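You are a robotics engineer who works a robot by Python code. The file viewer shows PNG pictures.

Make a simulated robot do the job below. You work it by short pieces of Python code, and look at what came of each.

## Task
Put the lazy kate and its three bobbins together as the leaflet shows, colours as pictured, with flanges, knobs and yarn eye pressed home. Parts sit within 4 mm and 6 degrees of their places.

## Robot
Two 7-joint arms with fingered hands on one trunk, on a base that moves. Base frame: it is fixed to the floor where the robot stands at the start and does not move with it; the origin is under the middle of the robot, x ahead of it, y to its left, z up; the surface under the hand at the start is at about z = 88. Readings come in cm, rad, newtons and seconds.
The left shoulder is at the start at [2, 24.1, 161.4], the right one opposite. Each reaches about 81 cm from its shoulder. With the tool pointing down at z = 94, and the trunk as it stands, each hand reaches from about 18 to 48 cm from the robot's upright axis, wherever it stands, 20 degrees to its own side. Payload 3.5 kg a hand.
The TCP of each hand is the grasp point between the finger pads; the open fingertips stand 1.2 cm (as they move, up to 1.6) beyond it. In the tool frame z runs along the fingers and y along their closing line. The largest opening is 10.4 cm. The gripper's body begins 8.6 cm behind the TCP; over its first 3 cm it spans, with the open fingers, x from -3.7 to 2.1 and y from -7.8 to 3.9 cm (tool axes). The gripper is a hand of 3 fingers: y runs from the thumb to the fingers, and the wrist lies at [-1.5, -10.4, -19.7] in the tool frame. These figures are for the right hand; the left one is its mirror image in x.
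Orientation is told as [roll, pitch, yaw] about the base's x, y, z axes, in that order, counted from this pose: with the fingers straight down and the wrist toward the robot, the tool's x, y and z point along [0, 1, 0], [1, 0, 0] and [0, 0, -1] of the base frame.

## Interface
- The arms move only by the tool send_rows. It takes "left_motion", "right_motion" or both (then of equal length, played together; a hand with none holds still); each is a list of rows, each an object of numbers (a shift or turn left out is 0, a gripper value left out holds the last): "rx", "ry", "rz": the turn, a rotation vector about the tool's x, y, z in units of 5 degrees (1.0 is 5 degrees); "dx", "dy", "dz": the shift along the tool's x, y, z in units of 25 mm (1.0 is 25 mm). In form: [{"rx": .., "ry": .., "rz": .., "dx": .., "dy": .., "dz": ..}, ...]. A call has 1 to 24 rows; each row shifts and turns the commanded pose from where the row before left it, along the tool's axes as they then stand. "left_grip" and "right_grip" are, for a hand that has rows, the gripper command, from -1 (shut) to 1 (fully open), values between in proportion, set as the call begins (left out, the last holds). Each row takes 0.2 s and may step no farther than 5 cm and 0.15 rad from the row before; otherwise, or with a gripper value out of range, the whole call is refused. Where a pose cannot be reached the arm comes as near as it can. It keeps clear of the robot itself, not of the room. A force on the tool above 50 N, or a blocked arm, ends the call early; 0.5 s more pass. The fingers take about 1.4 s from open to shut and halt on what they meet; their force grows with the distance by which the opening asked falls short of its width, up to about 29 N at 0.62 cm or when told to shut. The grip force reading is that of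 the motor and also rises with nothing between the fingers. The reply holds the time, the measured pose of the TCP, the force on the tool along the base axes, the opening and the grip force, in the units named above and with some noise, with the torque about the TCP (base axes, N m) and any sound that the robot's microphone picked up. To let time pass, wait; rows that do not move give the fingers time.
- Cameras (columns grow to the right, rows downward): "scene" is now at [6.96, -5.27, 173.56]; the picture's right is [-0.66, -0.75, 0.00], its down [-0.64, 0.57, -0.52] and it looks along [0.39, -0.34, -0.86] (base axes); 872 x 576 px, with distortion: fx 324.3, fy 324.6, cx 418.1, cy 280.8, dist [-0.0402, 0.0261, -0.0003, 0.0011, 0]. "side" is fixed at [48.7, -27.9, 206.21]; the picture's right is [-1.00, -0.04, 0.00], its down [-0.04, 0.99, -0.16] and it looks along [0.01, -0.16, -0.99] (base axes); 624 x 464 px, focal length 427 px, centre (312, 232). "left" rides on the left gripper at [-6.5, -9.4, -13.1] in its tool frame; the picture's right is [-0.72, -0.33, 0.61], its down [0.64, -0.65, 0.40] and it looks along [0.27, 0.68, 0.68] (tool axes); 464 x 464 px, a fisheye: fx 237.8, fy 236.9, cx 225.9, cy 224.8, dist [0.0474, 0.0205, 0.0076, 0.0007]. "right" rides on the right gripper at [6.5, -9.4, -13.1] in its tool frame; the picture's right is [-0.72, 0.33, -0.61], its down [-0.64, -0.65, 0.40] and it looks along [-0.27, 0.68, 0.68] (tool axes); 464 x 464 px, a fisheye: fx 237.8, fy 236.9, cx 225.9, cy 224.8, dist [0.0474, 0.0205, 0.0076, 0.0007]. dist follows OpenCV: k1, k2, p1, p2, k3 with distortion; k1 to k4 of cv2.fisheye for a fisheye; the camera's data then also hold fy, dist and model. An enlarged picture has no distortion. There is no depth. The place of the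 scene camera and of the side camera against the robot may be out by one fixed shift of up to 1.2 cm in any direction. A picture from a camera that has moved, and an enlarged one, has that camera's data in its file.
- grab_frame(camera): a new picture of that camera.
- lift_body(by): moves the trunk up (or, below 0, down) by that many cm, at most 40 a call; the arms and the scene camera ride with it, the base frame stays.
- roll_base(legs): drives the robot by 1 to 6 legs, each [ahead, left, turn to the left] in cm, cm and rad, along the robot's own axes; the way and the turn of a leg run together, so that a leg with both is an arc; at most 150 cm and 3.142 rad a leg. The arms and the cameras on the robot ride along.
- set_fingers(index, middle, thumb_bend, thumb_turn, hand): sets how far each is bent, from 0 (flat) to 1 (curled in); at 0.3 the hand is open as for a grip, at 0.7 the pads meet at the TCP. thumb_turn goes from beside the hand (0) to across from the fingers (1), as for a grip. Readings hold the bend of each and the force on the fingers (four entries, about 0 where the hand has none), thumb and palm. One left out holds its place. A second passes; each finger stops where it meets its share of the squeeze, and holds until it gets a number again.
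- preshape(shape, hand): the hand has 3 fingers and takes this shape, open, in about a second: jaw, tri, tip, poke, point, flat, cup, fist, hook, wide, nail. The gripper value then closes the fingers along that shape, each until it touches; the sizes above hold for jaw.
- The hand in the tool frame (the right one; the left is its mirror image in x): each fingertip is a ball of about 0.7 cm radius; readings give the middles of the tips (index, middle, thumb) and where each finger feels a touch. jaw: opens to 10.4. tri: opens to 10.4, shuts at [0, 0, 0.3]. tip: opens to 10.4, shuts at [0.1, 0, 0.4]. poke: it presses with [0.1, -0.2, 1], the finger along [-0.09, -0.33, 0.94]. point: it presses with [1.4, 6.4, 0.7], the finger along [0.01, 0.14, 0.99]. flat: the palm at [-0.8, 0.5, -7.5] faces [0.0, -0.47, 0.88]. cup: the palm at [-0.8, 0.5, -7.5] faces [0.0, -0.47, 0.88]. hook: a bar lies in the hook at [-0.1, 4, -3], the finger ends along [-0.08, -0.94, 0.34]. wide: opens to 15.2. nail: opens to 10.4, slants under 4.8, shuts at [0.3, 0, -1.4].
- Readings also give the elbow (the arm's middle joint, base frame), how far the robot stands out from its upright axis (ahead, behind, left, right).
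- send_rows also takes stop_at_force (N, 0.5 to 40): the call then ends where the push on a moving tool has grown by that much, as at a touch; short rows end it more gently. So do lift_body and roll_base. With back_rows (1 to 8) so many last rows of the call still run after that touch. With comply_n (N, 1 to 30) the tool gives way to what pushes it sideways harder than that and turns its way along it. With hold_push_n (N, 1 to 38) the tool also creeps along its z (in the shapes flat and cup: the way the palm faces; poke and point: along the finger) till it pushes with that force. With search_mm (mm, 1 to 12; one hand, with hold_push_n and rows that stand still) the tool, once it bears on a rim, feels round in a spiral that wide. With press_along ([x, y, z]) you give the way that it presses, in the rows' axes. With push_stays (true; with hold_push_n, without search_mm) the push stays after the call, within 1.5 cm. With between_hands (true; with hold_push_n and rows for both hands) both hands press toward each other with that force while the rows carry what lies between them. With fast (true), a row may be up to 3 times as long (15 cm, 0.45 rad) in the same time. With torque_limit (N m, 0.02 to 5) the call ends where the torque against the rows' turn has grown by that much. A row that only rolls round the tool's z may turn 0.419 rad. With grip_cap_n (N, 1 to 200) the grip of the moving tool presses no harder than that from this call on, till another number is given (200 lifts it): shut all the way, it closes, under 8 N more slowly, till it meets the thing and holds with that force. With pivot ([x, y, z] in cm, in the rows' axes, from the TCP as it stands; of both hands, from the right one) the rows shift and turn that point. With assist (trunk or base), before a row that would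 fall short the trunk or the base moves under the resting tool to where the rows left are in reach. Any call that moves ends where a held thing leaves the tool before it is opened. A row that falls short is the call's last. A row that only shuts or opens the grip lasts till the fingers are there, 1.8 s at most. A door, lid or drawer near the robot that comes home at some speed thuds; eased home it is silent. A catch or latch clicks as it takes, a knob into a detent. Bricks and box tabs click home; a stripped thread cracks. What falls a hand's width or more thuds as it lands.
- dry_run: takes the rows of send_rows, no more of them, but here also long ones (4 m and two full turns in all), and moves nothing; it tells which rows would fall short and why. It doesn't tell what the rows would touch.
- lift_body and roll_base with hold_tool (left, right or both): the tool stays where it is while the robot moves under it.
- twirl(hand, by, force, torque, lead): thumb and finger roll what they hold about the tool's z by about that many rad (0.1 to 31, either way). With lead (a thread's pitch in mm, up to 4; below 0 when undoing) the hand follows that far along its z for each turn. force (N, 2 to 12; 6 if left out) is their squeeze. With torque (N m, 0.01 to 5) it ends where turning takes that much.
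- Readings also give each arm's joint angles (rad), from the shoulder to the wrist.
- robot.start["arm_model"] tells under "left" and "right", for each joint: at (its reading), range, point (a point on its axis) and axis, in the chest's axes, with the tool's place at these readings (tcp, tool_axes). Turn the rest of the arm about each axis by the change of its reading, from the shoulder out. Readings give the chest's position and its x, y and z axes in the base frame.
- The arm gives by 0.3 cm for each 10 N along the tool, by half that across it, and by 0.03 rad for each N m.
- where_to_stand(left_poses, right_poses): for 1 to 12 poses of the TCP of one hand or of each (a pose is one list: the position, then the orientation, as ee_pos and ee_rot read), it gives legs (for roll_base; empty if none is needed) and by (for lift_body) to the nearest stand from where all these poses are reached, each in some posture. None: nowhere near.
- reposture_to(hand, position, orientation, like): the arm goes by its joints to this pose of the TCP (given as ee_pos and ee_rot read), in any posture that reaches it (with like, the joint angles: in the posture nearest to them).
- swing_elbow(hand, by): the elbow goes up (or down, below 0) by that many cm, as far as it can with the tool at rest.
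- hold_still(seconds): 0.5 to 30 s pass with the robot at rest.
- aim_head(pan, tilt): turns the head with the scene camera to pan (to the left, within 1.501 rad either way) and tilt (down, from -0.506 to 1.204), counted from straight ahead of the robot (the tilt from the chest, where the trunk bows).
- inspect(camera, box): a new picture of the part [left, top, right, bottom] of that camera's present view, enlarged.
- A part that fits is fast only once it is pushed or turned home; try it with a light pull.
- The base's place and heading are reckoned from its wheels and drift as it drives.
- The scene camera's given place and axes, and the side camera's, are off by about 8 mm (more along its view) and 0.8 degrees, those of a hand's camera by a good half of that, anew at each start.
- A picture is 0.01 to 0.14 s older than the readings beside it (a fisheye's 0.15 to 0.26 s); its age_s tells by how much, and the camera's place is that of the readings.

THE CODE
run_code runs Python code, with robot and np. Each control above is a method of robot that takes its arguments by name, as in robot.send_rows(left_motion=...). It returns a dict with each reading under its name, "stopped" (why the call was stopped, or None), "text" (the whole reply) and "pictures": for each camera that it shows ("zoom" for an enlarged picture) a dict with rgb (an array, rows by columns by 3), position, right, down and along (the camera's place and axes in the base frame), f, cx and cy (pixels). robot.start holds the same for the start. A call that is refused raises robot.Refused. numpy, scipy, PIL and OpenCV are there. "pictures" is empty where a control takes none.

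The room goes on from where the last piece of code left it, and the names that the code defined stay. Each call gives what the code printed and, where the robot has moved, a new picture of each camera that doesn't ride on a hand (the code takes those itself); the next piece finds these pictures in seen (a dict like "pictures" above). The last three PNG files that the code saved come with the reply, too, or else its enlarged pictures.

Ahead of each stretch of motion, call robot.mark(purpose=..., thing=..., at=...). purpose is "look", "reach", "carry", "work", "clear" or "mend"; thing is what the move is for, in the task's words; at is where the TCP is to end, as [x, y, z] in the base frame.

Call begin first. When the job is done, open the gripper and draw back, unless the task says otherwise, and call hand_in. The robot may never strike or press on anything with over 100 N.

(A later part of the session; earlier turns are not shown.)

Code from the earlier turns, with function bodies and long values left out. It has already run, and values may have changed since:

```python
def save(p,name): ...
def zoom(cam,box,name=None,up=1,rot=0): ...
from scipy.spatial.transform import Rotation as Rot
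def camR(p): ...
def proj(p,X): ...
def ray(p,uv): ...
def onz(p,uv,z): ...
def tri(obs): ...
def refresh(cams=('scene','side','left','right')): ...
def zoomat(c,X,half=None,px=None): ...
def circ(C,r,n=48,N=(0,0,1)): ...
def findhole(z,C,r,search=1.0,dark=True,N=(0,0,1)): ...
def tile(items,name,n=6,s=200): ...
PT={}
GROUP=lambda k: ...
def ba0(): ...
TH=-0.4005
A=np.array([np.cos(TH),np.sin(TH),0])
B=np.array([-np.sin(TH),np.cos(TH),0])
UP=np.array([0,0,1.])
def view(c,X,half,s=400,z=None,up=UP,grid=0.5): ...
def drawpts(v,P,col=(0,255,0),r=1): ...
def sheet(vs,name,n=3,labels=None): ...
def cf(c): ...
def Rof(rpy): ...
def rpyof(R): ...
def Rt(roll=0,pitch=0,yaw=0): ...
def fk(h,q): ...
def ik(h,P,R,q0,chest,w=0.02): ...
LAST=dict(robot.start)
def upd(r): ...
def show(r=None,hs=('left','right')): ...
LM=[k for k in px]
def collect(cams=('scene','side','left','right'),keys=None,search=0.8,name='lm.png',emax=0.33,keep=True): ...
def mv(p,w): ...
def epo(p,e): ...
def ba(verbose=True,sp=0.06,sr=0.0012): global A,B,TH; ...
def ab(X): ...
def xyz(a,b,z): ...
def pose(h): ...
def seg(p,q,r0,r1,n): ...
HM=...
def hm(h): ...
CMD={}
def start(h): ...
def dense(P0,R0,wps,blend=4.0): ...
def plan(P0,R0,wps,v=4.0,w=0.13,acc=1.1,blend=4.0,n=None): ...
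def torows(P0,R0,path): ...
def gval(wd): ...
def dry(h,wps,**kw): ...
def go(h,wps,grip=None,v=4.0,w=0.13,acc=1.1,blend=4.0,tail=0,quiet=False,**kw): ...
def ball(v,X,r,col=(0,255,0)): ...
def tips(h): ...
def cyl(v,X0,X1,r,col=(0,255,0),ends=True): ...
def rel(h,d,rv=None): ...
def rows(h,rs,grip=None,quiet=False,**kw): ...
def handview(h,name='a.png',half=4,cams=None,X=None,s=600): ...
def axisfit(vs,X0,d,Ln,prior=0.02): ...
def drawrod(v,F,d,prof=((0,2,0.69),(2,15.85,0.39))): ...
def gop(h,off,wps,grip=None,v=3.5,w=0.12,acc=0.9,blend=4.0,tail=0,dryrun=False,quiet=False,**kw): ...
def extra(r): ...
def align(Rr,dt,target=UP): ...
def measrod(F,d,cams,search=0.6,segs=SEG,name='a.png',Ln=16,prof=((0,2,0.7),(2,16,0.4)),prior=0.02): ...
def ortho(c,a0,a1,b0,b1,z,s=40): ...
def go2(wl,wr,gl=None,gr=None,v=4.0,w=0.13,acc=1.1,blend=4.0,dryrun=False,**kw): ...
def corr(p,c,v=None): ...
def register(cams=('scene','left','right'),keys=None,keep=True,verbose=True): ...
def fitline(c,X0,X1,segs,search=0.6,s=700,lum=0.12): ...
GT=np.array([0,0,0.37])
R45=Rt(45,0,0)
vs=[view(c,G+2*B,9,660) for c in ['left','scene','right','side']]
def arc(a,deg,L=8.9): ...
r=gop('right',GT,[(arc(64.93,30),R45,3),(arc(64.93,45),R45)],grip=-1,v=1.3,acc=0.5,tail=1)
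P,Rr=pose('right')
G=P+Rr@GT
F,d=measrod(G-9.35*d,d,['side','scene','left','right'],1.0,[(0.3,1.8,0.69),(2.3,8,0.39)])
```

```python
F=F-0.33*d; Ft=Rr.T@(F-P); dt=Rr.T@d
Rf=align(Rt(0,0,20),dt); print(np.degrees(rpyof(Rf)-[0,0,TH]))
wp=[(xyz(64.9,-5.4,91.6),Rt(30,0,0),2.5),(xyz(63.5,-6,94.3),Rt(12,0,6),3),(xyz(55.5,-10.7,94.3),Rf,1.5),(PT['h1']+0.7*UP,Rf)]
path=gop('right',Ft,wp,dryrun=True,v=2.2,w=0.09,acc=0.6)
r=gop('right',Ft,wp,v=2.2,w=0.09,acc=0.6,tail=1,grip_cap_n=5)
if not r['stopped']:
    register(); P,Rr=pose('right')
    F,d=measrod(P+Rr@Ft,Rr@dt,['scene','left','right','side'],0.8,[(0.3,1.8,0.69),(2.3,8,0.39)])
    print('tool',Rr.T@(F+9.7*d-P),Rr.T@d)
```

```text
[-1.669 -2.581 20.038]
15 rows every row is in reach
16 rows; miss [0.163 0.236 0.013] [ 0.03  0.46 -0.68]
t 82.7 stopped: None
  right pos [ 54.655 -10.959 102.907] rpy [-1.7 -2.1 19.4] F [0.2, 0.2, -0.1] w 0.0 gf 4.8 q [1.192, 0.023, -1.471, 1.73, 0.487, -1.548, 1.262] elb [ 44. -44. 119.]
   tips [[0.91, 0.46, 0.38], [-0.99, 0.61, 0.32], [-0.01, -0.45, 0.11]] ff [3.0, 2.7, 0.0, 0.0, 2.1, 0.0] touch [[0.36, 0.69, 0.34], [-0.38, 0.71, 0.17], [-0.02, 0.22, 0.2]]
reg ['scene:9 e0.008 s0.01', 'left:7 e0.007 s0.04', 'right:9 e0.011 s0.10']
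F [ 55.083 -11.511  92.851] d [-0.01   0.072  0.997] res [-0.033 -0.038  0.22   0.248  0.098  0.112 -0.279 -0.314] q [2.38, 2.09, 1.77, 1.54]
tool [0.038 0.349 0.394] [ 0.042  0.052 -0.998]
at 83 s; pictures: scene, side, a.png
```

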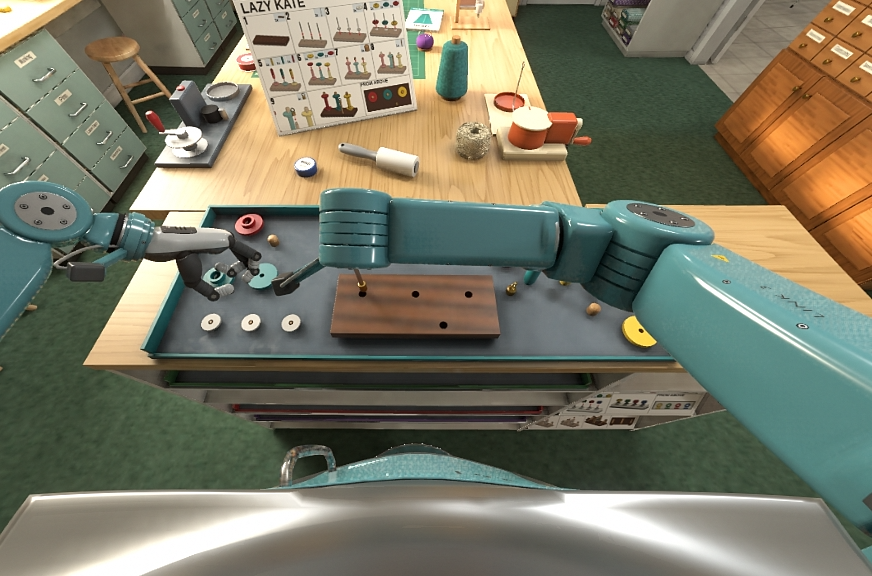

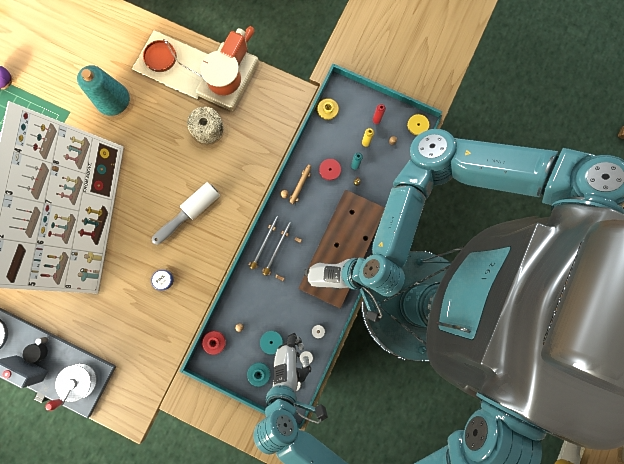

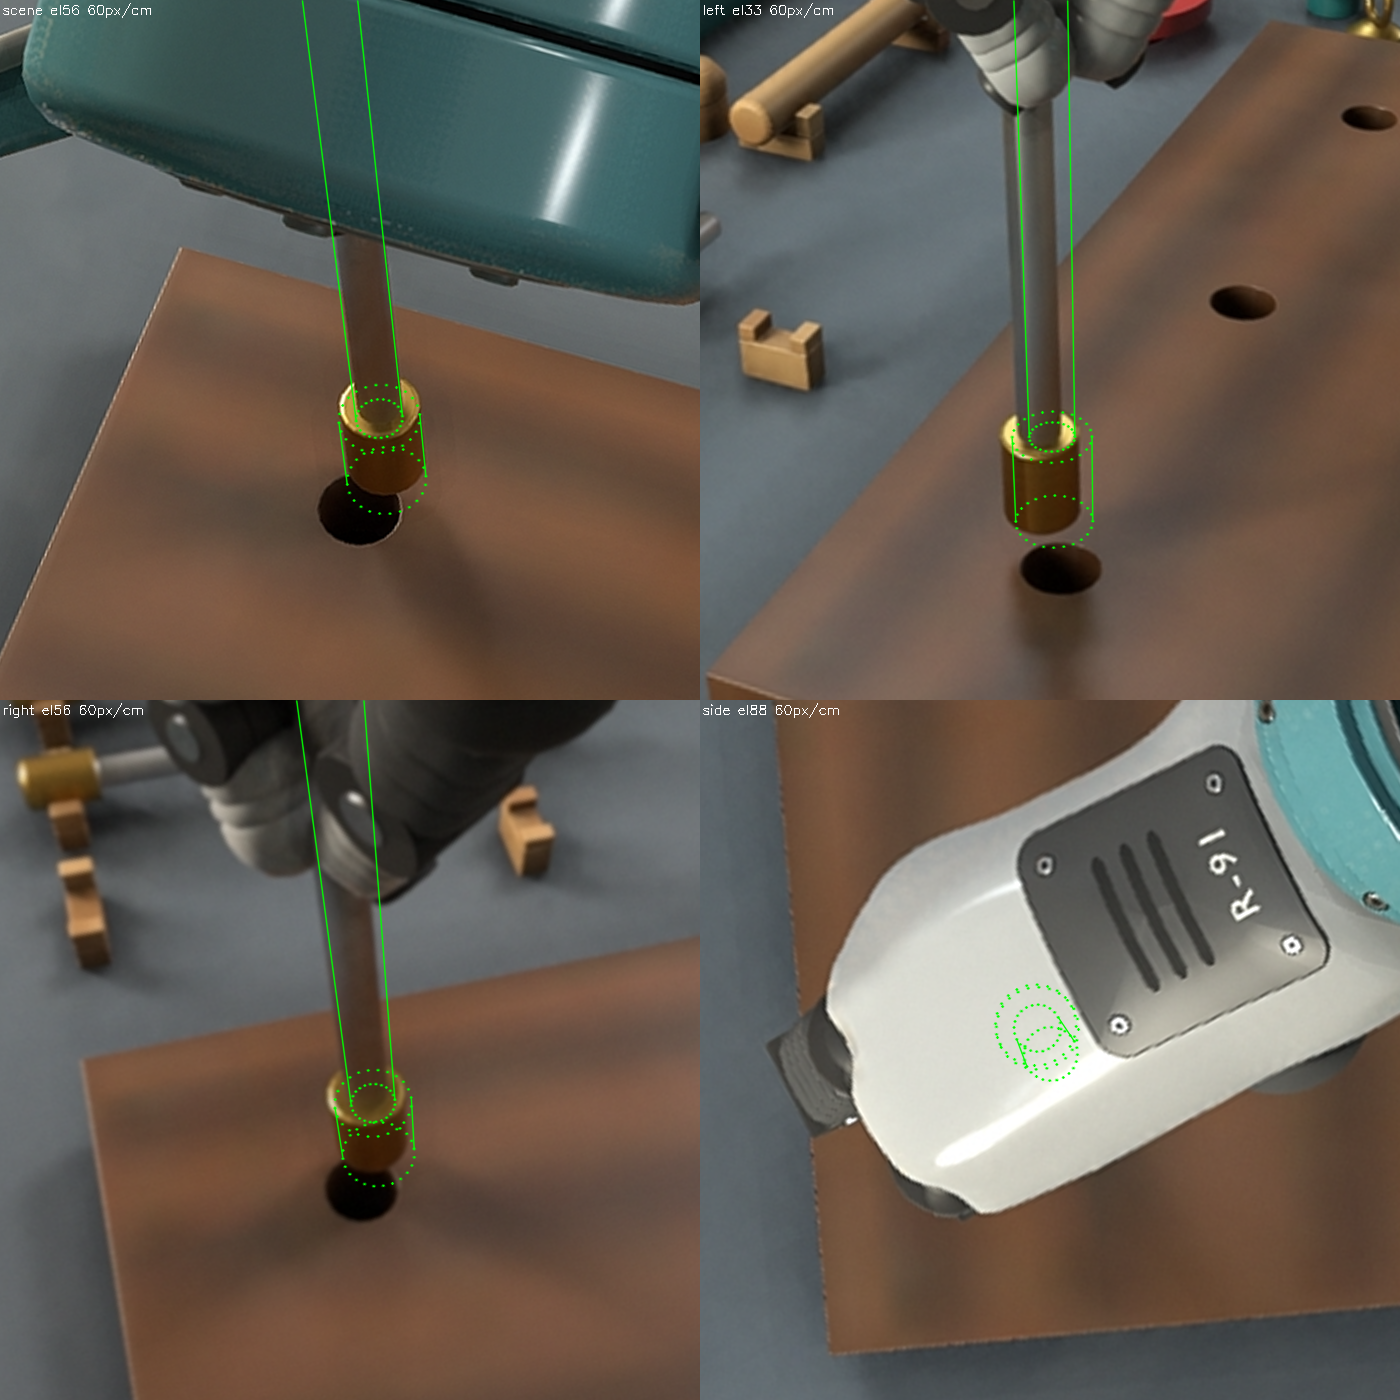

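```python
SEGV=[(0.35,1.8,0.69),(2.3,7.5,0.39)]
F,d=measrod(F+0.2*UP+0.15*A,d,['scene','left','right'],0.5,{'scene':[(0.35,1.8,0.69),(2.3,6,0.39)],'left':SEGV,'right':SEGV})
print('tool',Rr.T@(F+9.5*d-P),Rr.T@d, ab(PT['h1']))
```

```text
F [ 55.294 -11.436  93.046] d [-0.006  0.073  0.997] res [-0.005  0.001 -0.003  0.001  0.005 -0.001] q [2.48, 2.43, 1.96]
tool [0.019 0.608 0.408] [ 0.041  0.056 -0.998] [ 54.772 -11.11   92.14 ]
at 83 s; pictures: a.png
```

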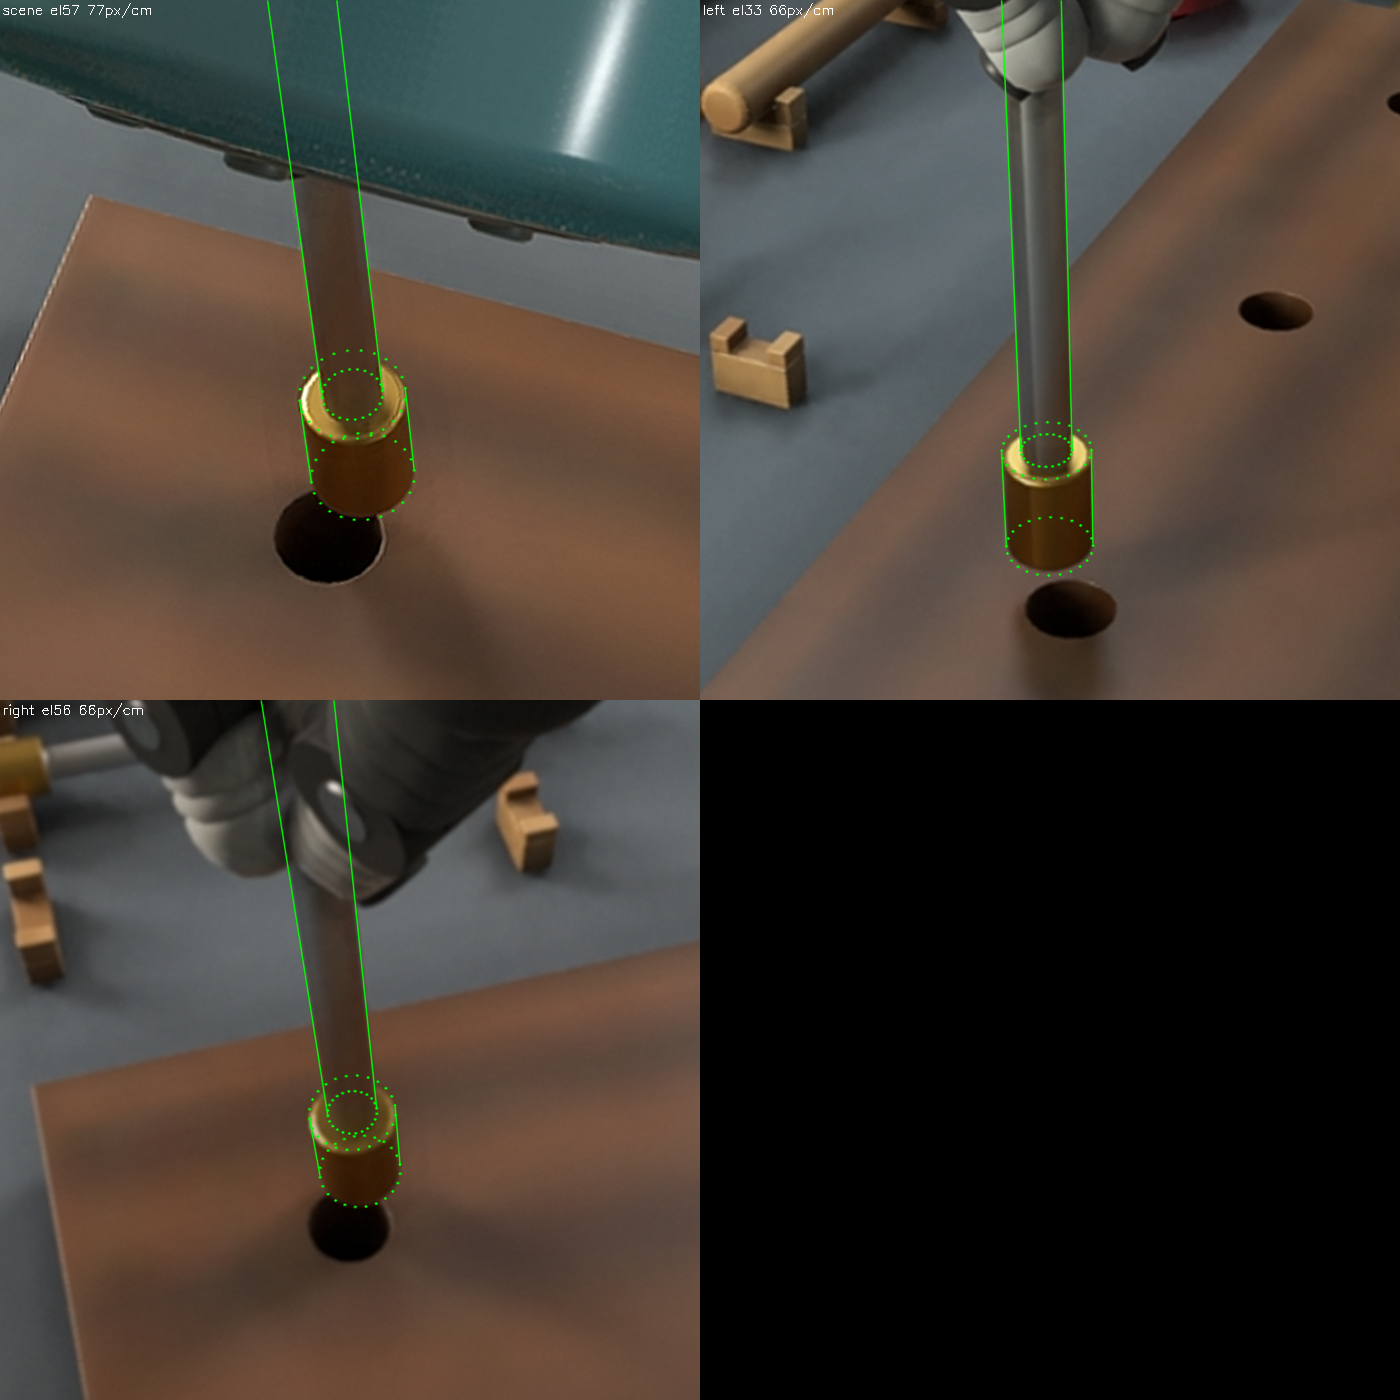

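```python
def fix(h,F,d,Ft_,dt_=UP,n=3,down=0,tail=1,rot=True,**kw):
    """relative move that takes the measured point F/axis d to Ft_/dt_, then down"""
    P,Rr=pose(h); off=Rr.T@(F-P)
    c=np.cross(d,dt_); rv=c/max(np.linalg.norm(c),1e-9)*np.arctan2(np.linalg.norm(c),d@dt_)*(1 if rot else 0)
    path=[]
    for t in np.linspace(0,1,n+1)[1:]:
        s=t*t*(3-2*t) if n>2 else t; Rk=Rot.from_rotvec(rv*s).as_matrix()@Rr
        X=F+(Ft_-F)*np.array([s,s,t*t]); path.append((X-Rk@off,Rk))
    if np.ndim(down): 
        for x in down: path.append((path[-1][0]-x*UP,path[-1][1]))
    return rows(h,torows(P,Rr,path)+[{}]*tail,**kw),off,Rr.T@d
F=F-0.1*d
r,Ft,dt=fix('right',F,d,PT['h1']+0.25*UP,n=4,grip_cap_n=3.5); print(r.get('right_touch'))
register(); P,Rr=pose('right')
F,d=measrod(P+Rr@Ft,Rr@dt,['scene','left','right'],0.5,{'scene':[(0.35,1.8,0.69),(2.3,6,0.39)],'left':SEGV,'right':SEGV})
print('off',ab(F)-ab(PT['h1']))
```

```text
t 83.9 stopped: None
  right pos [ 54.108 -11.463 102.427] rpy [ 2.1 -3.6 19.1] F [-0.7, -0.1, -0.4] w 0.0 gf 3.0 q [1.152, 0.08, -1.466, 1.794, 0.445, -1.497, 1.299] elb [ 43. -45. 118.]
   tips [[0.85, 0.61, 0.37], [-0.99, 0.61, 0.32], [-0.01, -0.45, 0.11]] ff [3.0, 3.0, 0.0, 0.1, 1.3, 0.1] tq [-0.05, 0.02, 0.01]
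[[0.45, 0.74, 0.32], [-0.36, 0.66, 0.25], [-0.02, 0.33, 0.26]]
reg ['scene:9 e0.007 s0.02', 'left:7 e0.009 s0.04', 'right:8 e0.011 s0.07']
F [ 54.853 -10.928  92.458] d [-0.006 -0.014  1.   ] res [ 0.024 -0.005  0.012 -0.002 -0.027  0.005] q [2.36, 2.39, 1.94]
off [0.081 0.182 0.318]
at 84 s; pictures: scene, side, a.png
```

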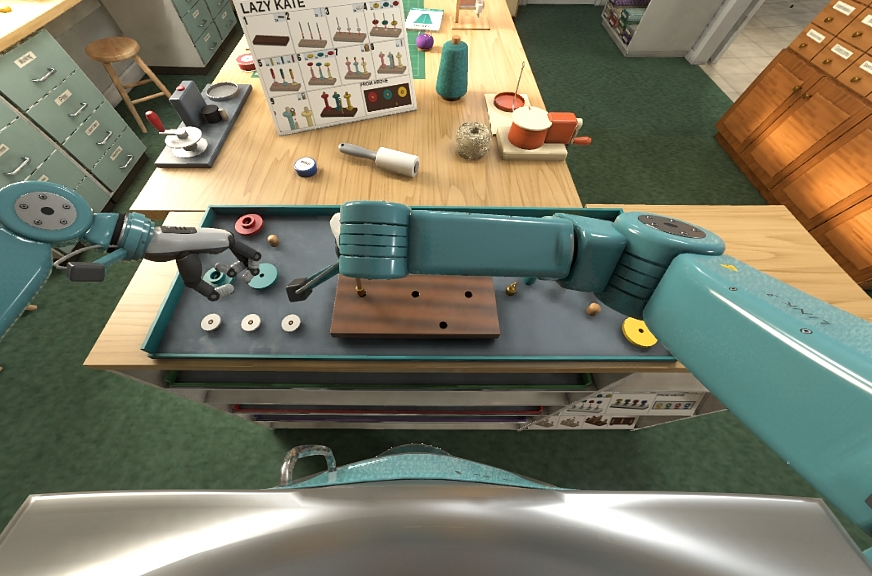

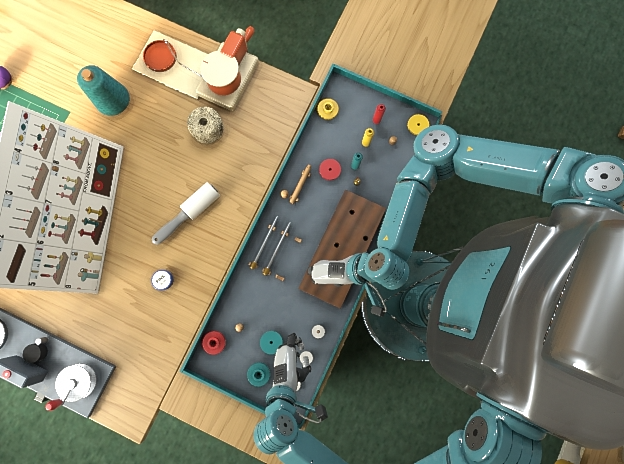

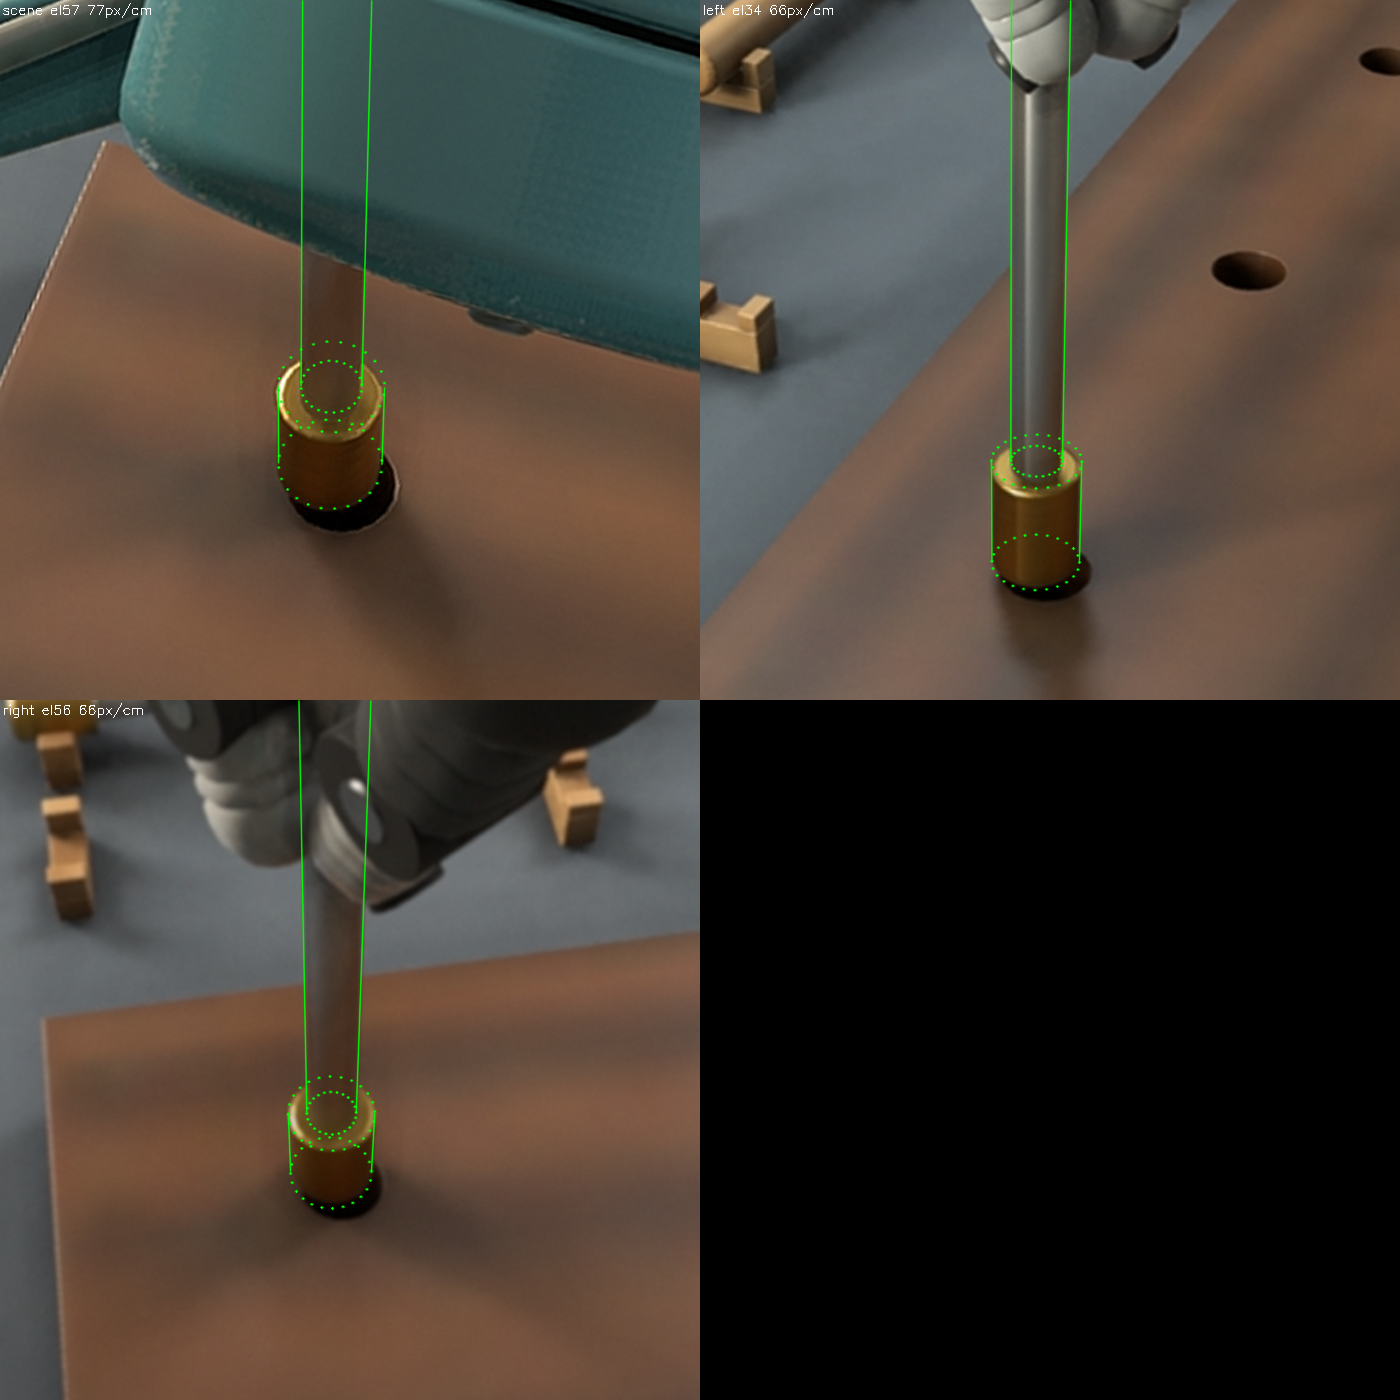

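```python
dv=(PT['h1']-F)*[1,1,0]
r=rows('right',[rel('right',dv*0.85),{},rel('right',-0.2*UP),rel('right',-0.2*UP),rel('right',-0.25*UP),rel('right',-0.3*UP)],stop_at_force=1.8); print(r.get('right_touch'))
vs=handview('right',half=3,cams=['left','scene','right'],X=PT['h1']+1*UP,s=460)
```

```text
t 85.5 stopped: None
  right pos [ 54.217 -11.743 101.487] rpy [ 2.1 -3.4 19.2] F [-0.1, -0.7, -1.7] w 0.0 gf 3.3 q [1.136, 0.091, -1.478, 1.792, 0.428, -1.484, 1.299] elb [ 43. -46. 118.]
   tips [[0.82, 0.47, 0.32], [-0.99, 0.61, 0.32], [-0.01, -0.45, 0.11]] ff [2.9, 2.9, 0.1, 0.0, 1.2, 0.0] tq [-0.03, 0.03, -0.08]
[[0.42, 0.72, 0.32], [-0.43, 0.68, 0.27], [-0.1, 0.26, 0.26]]
at 86 s; pictures: scene, side, a.png
```

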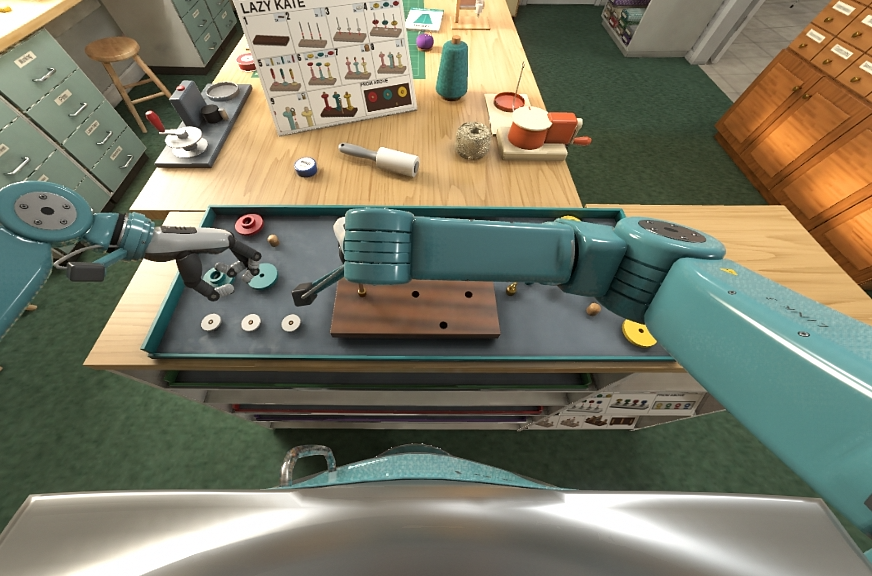

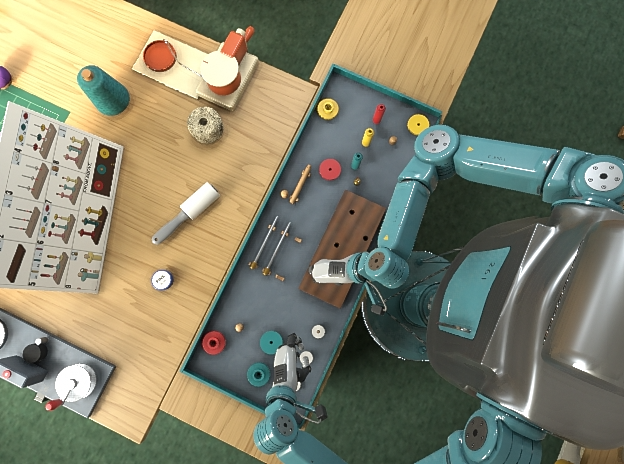

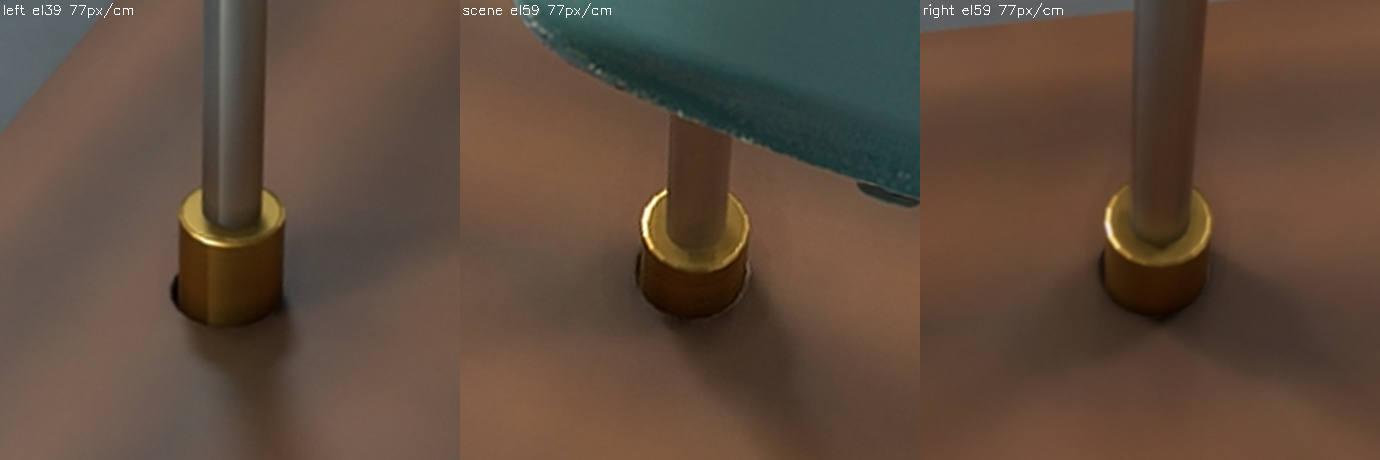

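```python
r=rows('right',[rel('right',-0.3*UP+0.08*B),rel('right',-0.4*UP),rel('right',-0.35*UP),rel('right',-0.2*UP),rel('right',-0.15*UP),{}],stop_at_force=2.5); print(r.get('right_touch'),r.get('right_mean force'))
vs=handview('right',half=3,cams=['left','scene','right'],X=PT['h1']+1*UP,s=460)
```

```text
t 86.9 stopped: None
  right pos [ 54.046 -11.674 100.267] rpy [ 2.1 -3.5 19.2] F [0.6, -0.5, 2.4] w 0.0 gf 3.3 q [1.114, 0.087, -1.494, 1.773, 0.401, -1.461, 1.304] elb [ 43. -45. 117.]
   tips [[0.82, 0.47, 0.32], [-0.99, 0.61, 0.32], [-0.01, -0.45, 0.11]] ff [3.0, 3.0, 0.0, 0.0, 1.5, 0.0] tq [-0.01, -0.02, -0.04]
[[0.32, 0.69, 0.25], [-0.48, 0.69, 0.27], [-0.02, 0.29, 0.18]] None
at 87 s; pictures: scene, side, a.png
```

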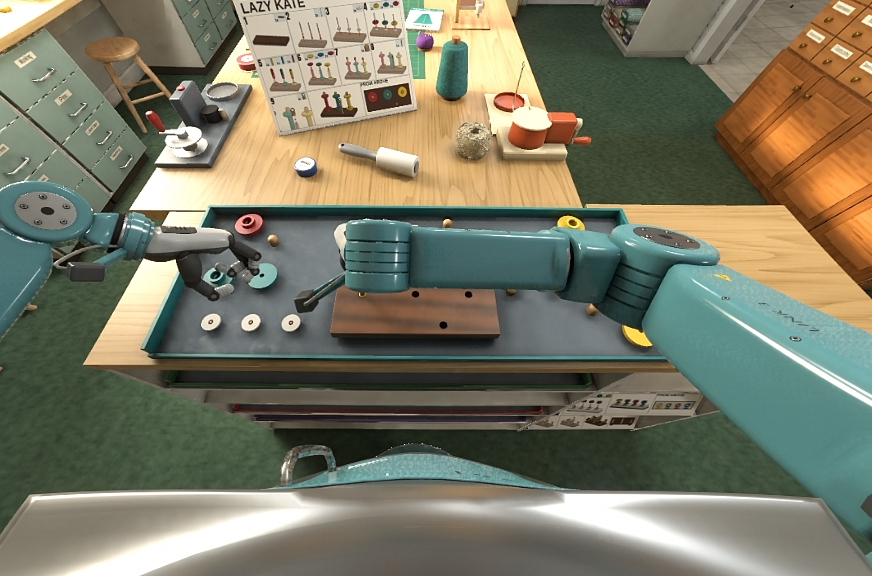

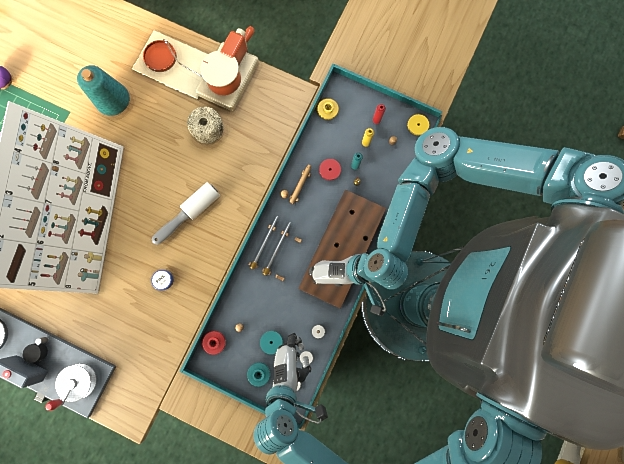

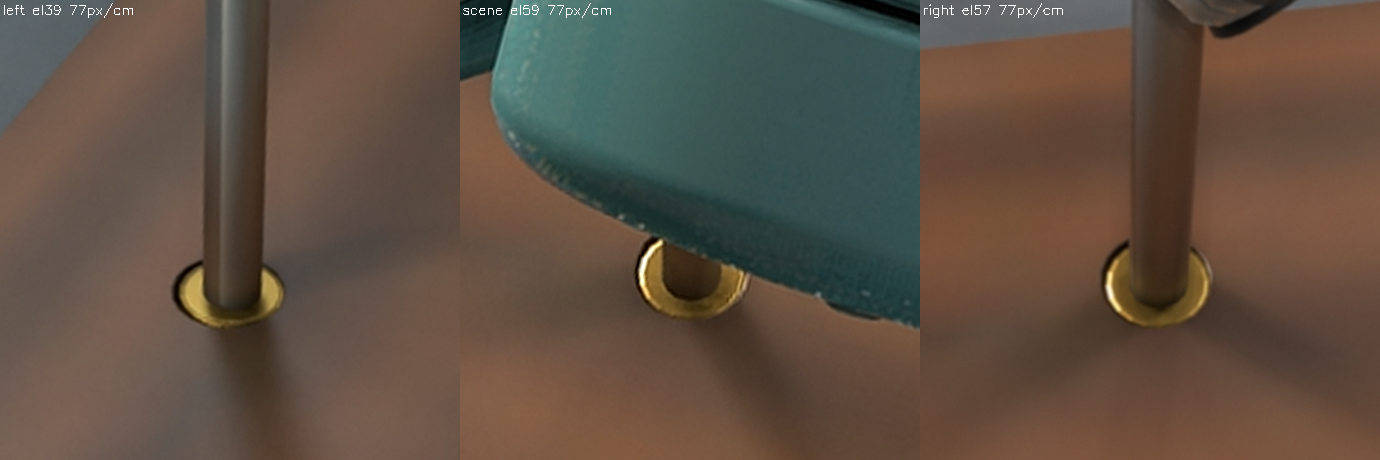

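```python
def spheres(h,wd,shape='tri'):
    s=[tuple(x) for x in HM]; y=wd/2
    for x in ((0.85,-0.85) if shape=='tri' else (0.15,)):
        s+=seg((x,y+0.7,0.35),(x,y*0.9+2.3,-1.3),0.7,0.85,3)+seg((x,y*0.9+2.3,-1.3),(x,y*0.7+3.2,-3.6),0.85,0.9,3)[1:]+seg((x,y*0.7+3.2,-3.6),(x,3,-7.8),0.9,1.2,4)[1:]
    if shape!='tri': s+=seg((-0.9,-0.3,-4.7),(-0.9,2.6,-3.6),0.75,0.9,3)+seg((-0.9,2.6,-3.6),(-0.9,3,-7.8),0.9,1.2,3)
    s+=seg((0,-y-0.8,0.3),(0,-y*0.85-2.6,-1.6),0.8,0.95,3)+seg((0,-y*0.85-2.6,-1.6),(0,-y*0.45-4,-5),0.95,1.4,4)[1:]
    s=np.array(s)
    if h=='left': s[:,0]*=-1
    return s
OBST={}   # name: (a,b,z0,z1,r) upright cylinders in the tray frame
def setobst():
    for k in('tB','yB','rB'): OBST[k]=(*ab(PT[k])[:2],89.1,98.6,1.2)
setobst(); OBST['eye']=(57.0,-40.1,89.1,92.6,0.9)
def clear(h,path,wd,shape='tri',skip=(),off=None,arm=True):
    S=spheres(h,wd,shape); out={}; q=np.array(LAST[h+'_joint angles']); ch=(np.array(LAST['chest position']),np.array(LAST['chest axes']).T)
    for i,(P,Rr) in enumerate(path):
        X=np.array([ab(x) for x in P+S[:,:3]@Rr.T]); rad=S[:,3]
        if arm:
            q,e,pts=ik(h,P,Rr,q,ch); fa=np.array([ab(pts[5]+(pts[3]-pts[5])*t) for t in np.linspace(0.15,1,8)]); X=np.vstack([X,fa]); rad=np.r_[rad,np.full(8,5.0)]
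        for k,(a,b,z0,z1,r) in OBST.items():
            if k in skip: continue
            dh=np.maximum(np.hypot(X[:,0]-a,X[:,1]-b)-r,0); dz=np.maximum(np.maximum(X[:,2]-z1,z0-X[:,2]),0); dist=np.hypot(dh,dz)-rad
            if k not in out or dist.min()<out[k][0]: out[k]=(round(float(dist.min()),2),i,int(dist.argmin()))
        for k,lo,hi in [('board',(46.8,-36.1,89),(59.15,-6.1,92.14)),('back',(76.9,-67,89),(77.7,24,92.4)),('floor',(42,-100,80),(170,30,89.1))]:
            dist=np.linalg.norm(np.maximum(np.maximum(np.array(lo)-X,X-np.array(hi)),0),axis=1)-rad
            if k not in out or dist.min()<out[k][0]: out[k]=(round(float(dist.min()),2),i,int(dist.argmin()))
    print('clearance',{k:v for k,v in sorted(out.items(),key=lambda t:t[1][0]) if v[0]<5})
OBST['rod1']=(54.77,-11.11,92,106.15,0.4)
LM.remove('h1')
P,Rr=pose('right'); R42=Rt(42,0,0)
G2=xyz(69.0,-15.0,90.66)
wp=[(P+Rr@GT+Rr@[-5,0,-0.5]+0.5*A,Rr,3),(xyz(60,-21,102),Rt(20,0,8),5),(G2+xyz(0,0,4.5)-xyz(0,0,0)-1.0*B,R42,3),(G2+1.8*UP,R42)]
path=gop('right',GT,wp,dryrun=True); clear('right',path,2.2)
```

```text
13 rows every row is in reach
clearance {'rod1': (-0.11, 0, 14), 'floor': (2.11, 12, 22), 'back': (3.68, 12, 25)}
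at 87 s; pictures: scene, side
```

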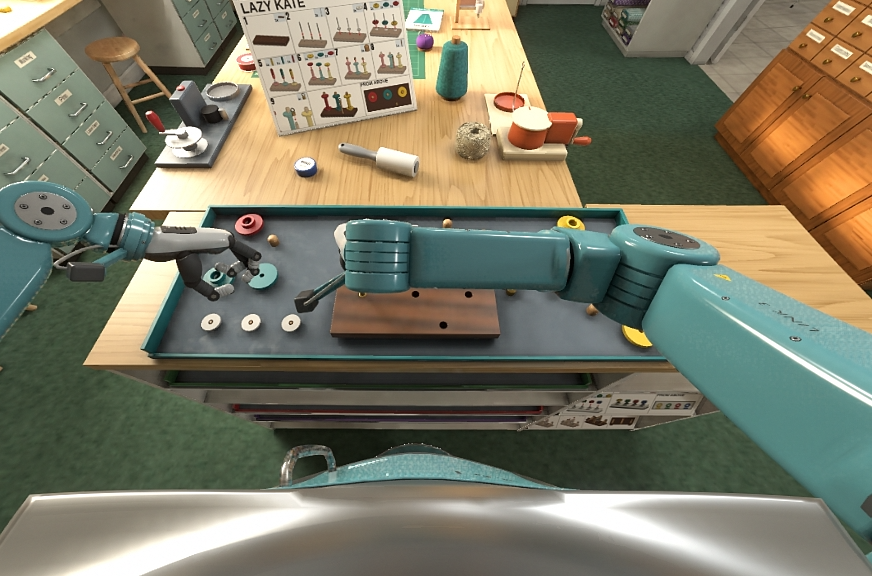

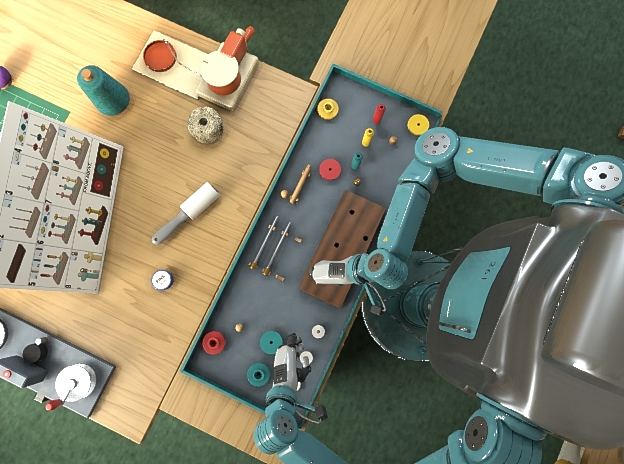

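```python
robot.mark(purpose='clear',thing='first rod',at=list(P+Rr@[-5,0.7,0]))
r=rows('right',[{},{},{'dy':0.3/2.5},{'dy':0.3/2.5}],grip=gval(3.0),quiet=True); print(LAST['right_fingertips'],LAST['right_finger forces'])
P,Rr=pose('right'); RP=Rt(45,-12,0)
G2=xyz(69.03,-15.0,90.64)
wp=[(P+Rr@GT+Rr@[-5.5,0,0],Rr,3),(xyz(61,-22,102),Rt(20,-4,8),5),(G2+4.5*UP-1.0*B,RP,3),(G2+2.0*UP,RP)]
path=gop('right',GT,wp,dryrun=True); clear('right',path,2.8)
```

```text
[[0.94, 2.16, 0.43], [-0.93, 2.2, 0.36], [-0.02, -2.32, 0.26]] [0.0, 0.0, 0.0, 0.0, 0.1, 0.0]
13 rows every row is in reach
clearance {'rod1': (0.75, 0, 14), 'floor': (2.33, 12, 30), 'back': (3.92, 12, 24), 'board': (4.2, 12, 35)}
at 89 s; pictures: scene, side
```

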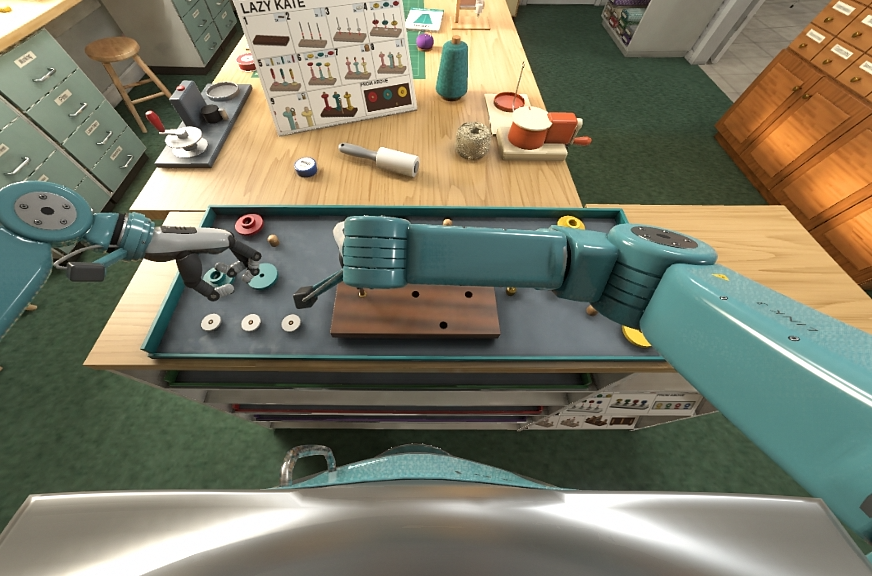

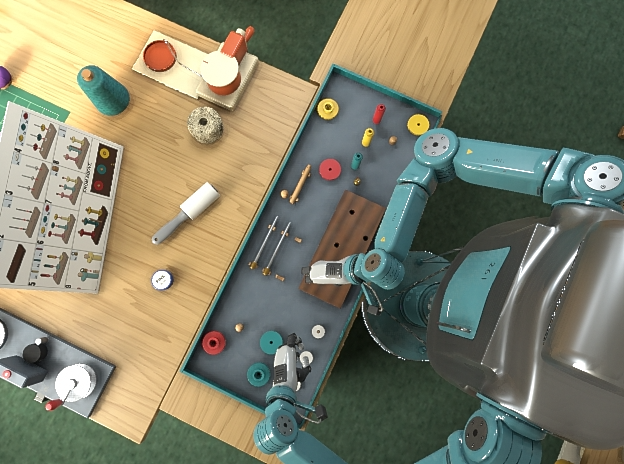

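```python
robot.mark(purpose='reach',thing='second rod',at=list(G2-RP@GT))
wp[-1]=(G2+3.0*UP,RP)
r=gop('right',GT,wp,v=3.5,acc=0.9,w=0.12)
register()
F,d=measrod(xyz(69.05,-5.6,90.68),-B,['side','scene','left'],0.3,[(0.3,1.8,0.69),(2.3,8,0.39)],name=None)
Fr1,dr1=measrod(PT['h1']-2*UP,UP,['scene','left'],0.6,[(2.5,15.5,0.39)],prof=((2,16,0.4),)); print('top',ab(Fr1+16*dr1))
G2=F+9.4*d; G2=G2+(90.64-ab(G2)[2])*UP-0.03*A; print(ab(G2))
r=gop('right',GT,[(G2+1.5*UP,RP,1),(G2,RP)],grip=gval(1.5),v=1.2,acc=0.45,tail=1)
print([ab(t) for t in tips('right')])
```

```text
13 rows; miss [ 0.094  0.041 -0.059] [ 0.32 -0.05  0.12]
t 91.7 stopped: None
  right pos [ 69.07  -15.22   93.837] rpy [ 45.3 -11.9   0. ] F [0.0, 0.3, -0.3] w 3.19 gf 0.1 q [0.775, 0.225, -1.138, 1.225, 0.229, -0.354, 1.44] elb [ 37. -50. 110.]
   tips [[0.94, 2.16, 0.43], [-0.93, 2.2, 0.36], [-0.02, -2.32, 0.26]] ff [0.1, 0.0, 0.0, 0.0, 0.0, 0.1] touch None
reg ['scene:10 e0.006 s0.01', 'left:7 e0.005 s0.06']
F [69.086 -5.6   90.591] d [-0.006 -1.     0.014] res [-0.006  0.003  0.031 -0.019 -0.027  0.016] q [1.69, 1.8, 1.31]
F [ 54.786 -11.122  90.14 ] d [-0.002 -0.     1.   ] res [-0. -0.  0. -0.] q [2.26, 1.74]
top [ 54.757 -11.123 106.14 ]
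[ 69.002 -14.999  90.64 ]
7 rows; miss [ 0.01   0.101 -0.179] [ 0.32 -0.05  0.12]
t 93.2 stopped: None
  right pos [ 68.957 -15.16   90.717] rpy [ 45.3 -11.9   0. ] F [0.1, -0.6, 0.3] w 1.71 gf 0.0 q [0.74, 0.18, -1.124, 1.105, 0.195, -0.26, 1.422] elb [ 36. -48. 109.]
   tips [[0.79, 1.36, 0.46], [-0.89, 1.48, 0.26], [0.01, -1.51, 0.18]] ff [0.0, 0.0, 0.0, 0.0, 0.1, 0.1] touch None
[array([ 70.238, -14.276,  91.231]), array([ 70.574, -15.599,  90.224]), array([ 67.504, -15.026,  90.288])]
at 93 s; pictures: scene, side, a.png
```

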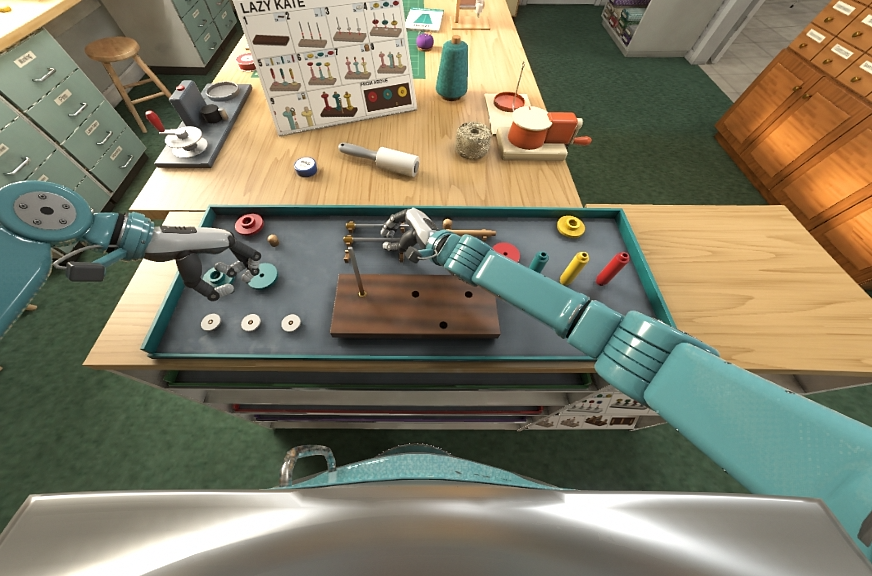

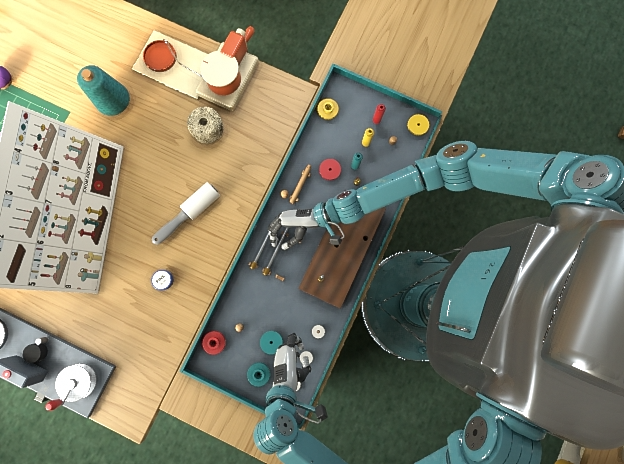

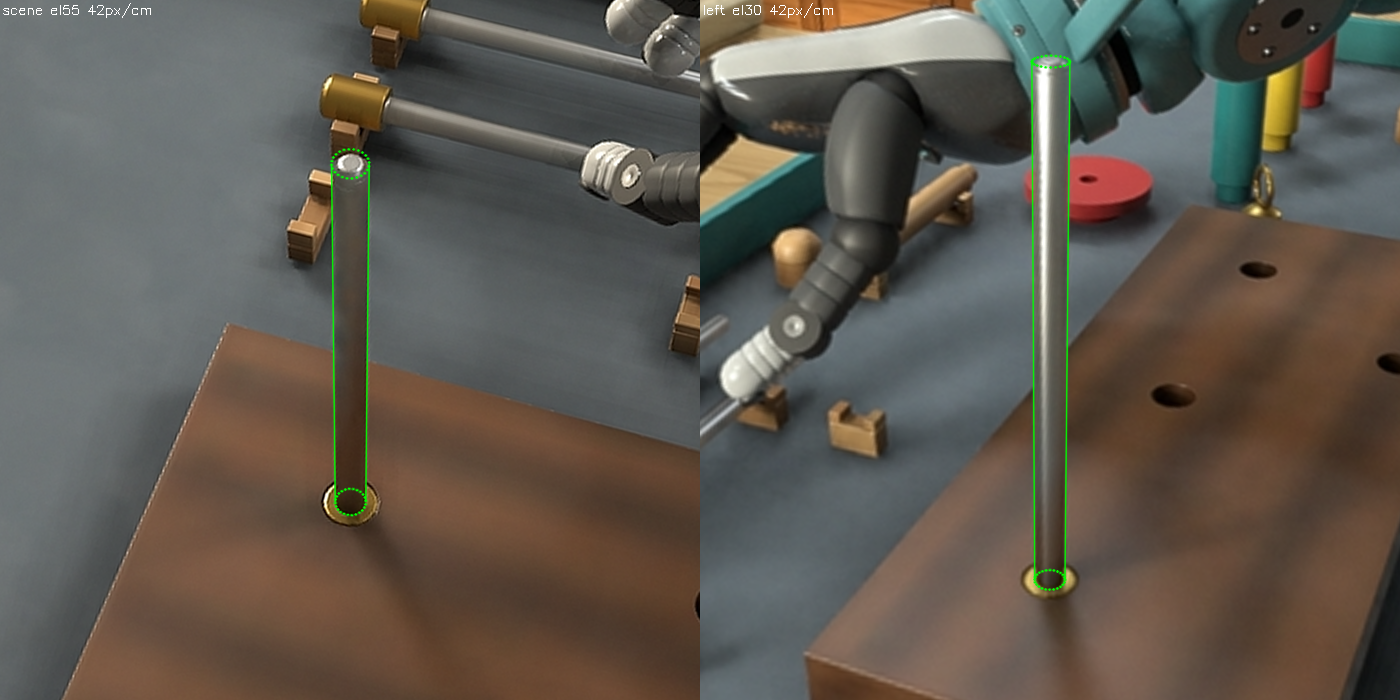

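```python
r=upd(robot.set_fingers(index=0.712,middle=0.712,thumb_bend=0.708,hand='right')); extra(r); CMD.pop('right',None); show(hs=('right',))
print(LAST['right_fingertips'],LAST['right_finger forces'],r.get('right_touch'),r['right_bend'],r['right_shape'])
vs=handview('right',half=4,cams=['left','scene','right'],X=G2,s=460)
```

```text
t 94.5 stopped: None
  right pos [ 69.057 -15.139  90.847] rpy [ 45.3 -12.    0. ] F [1.7, 0.6, 1.2] w 0.85 gf 1.0 q [0.74, 0.18, -1.124, 1.107, 0.195, -0.262, 1.422] elb [ 36. -48. 109.]
[[0.52, 1.11, 0.4], [-1.11, 1.14, 0.42], [0.05, -1.18, 0.36]] [0.1, 1.8, 0.0, 0.1, 0.0, 0.0] [None, [-1.56, 0.81, 1.15], None] [0.67, 0.67, 0.67, 1.0] fingers
at 94 s; pictures: scene, side, a.png
```

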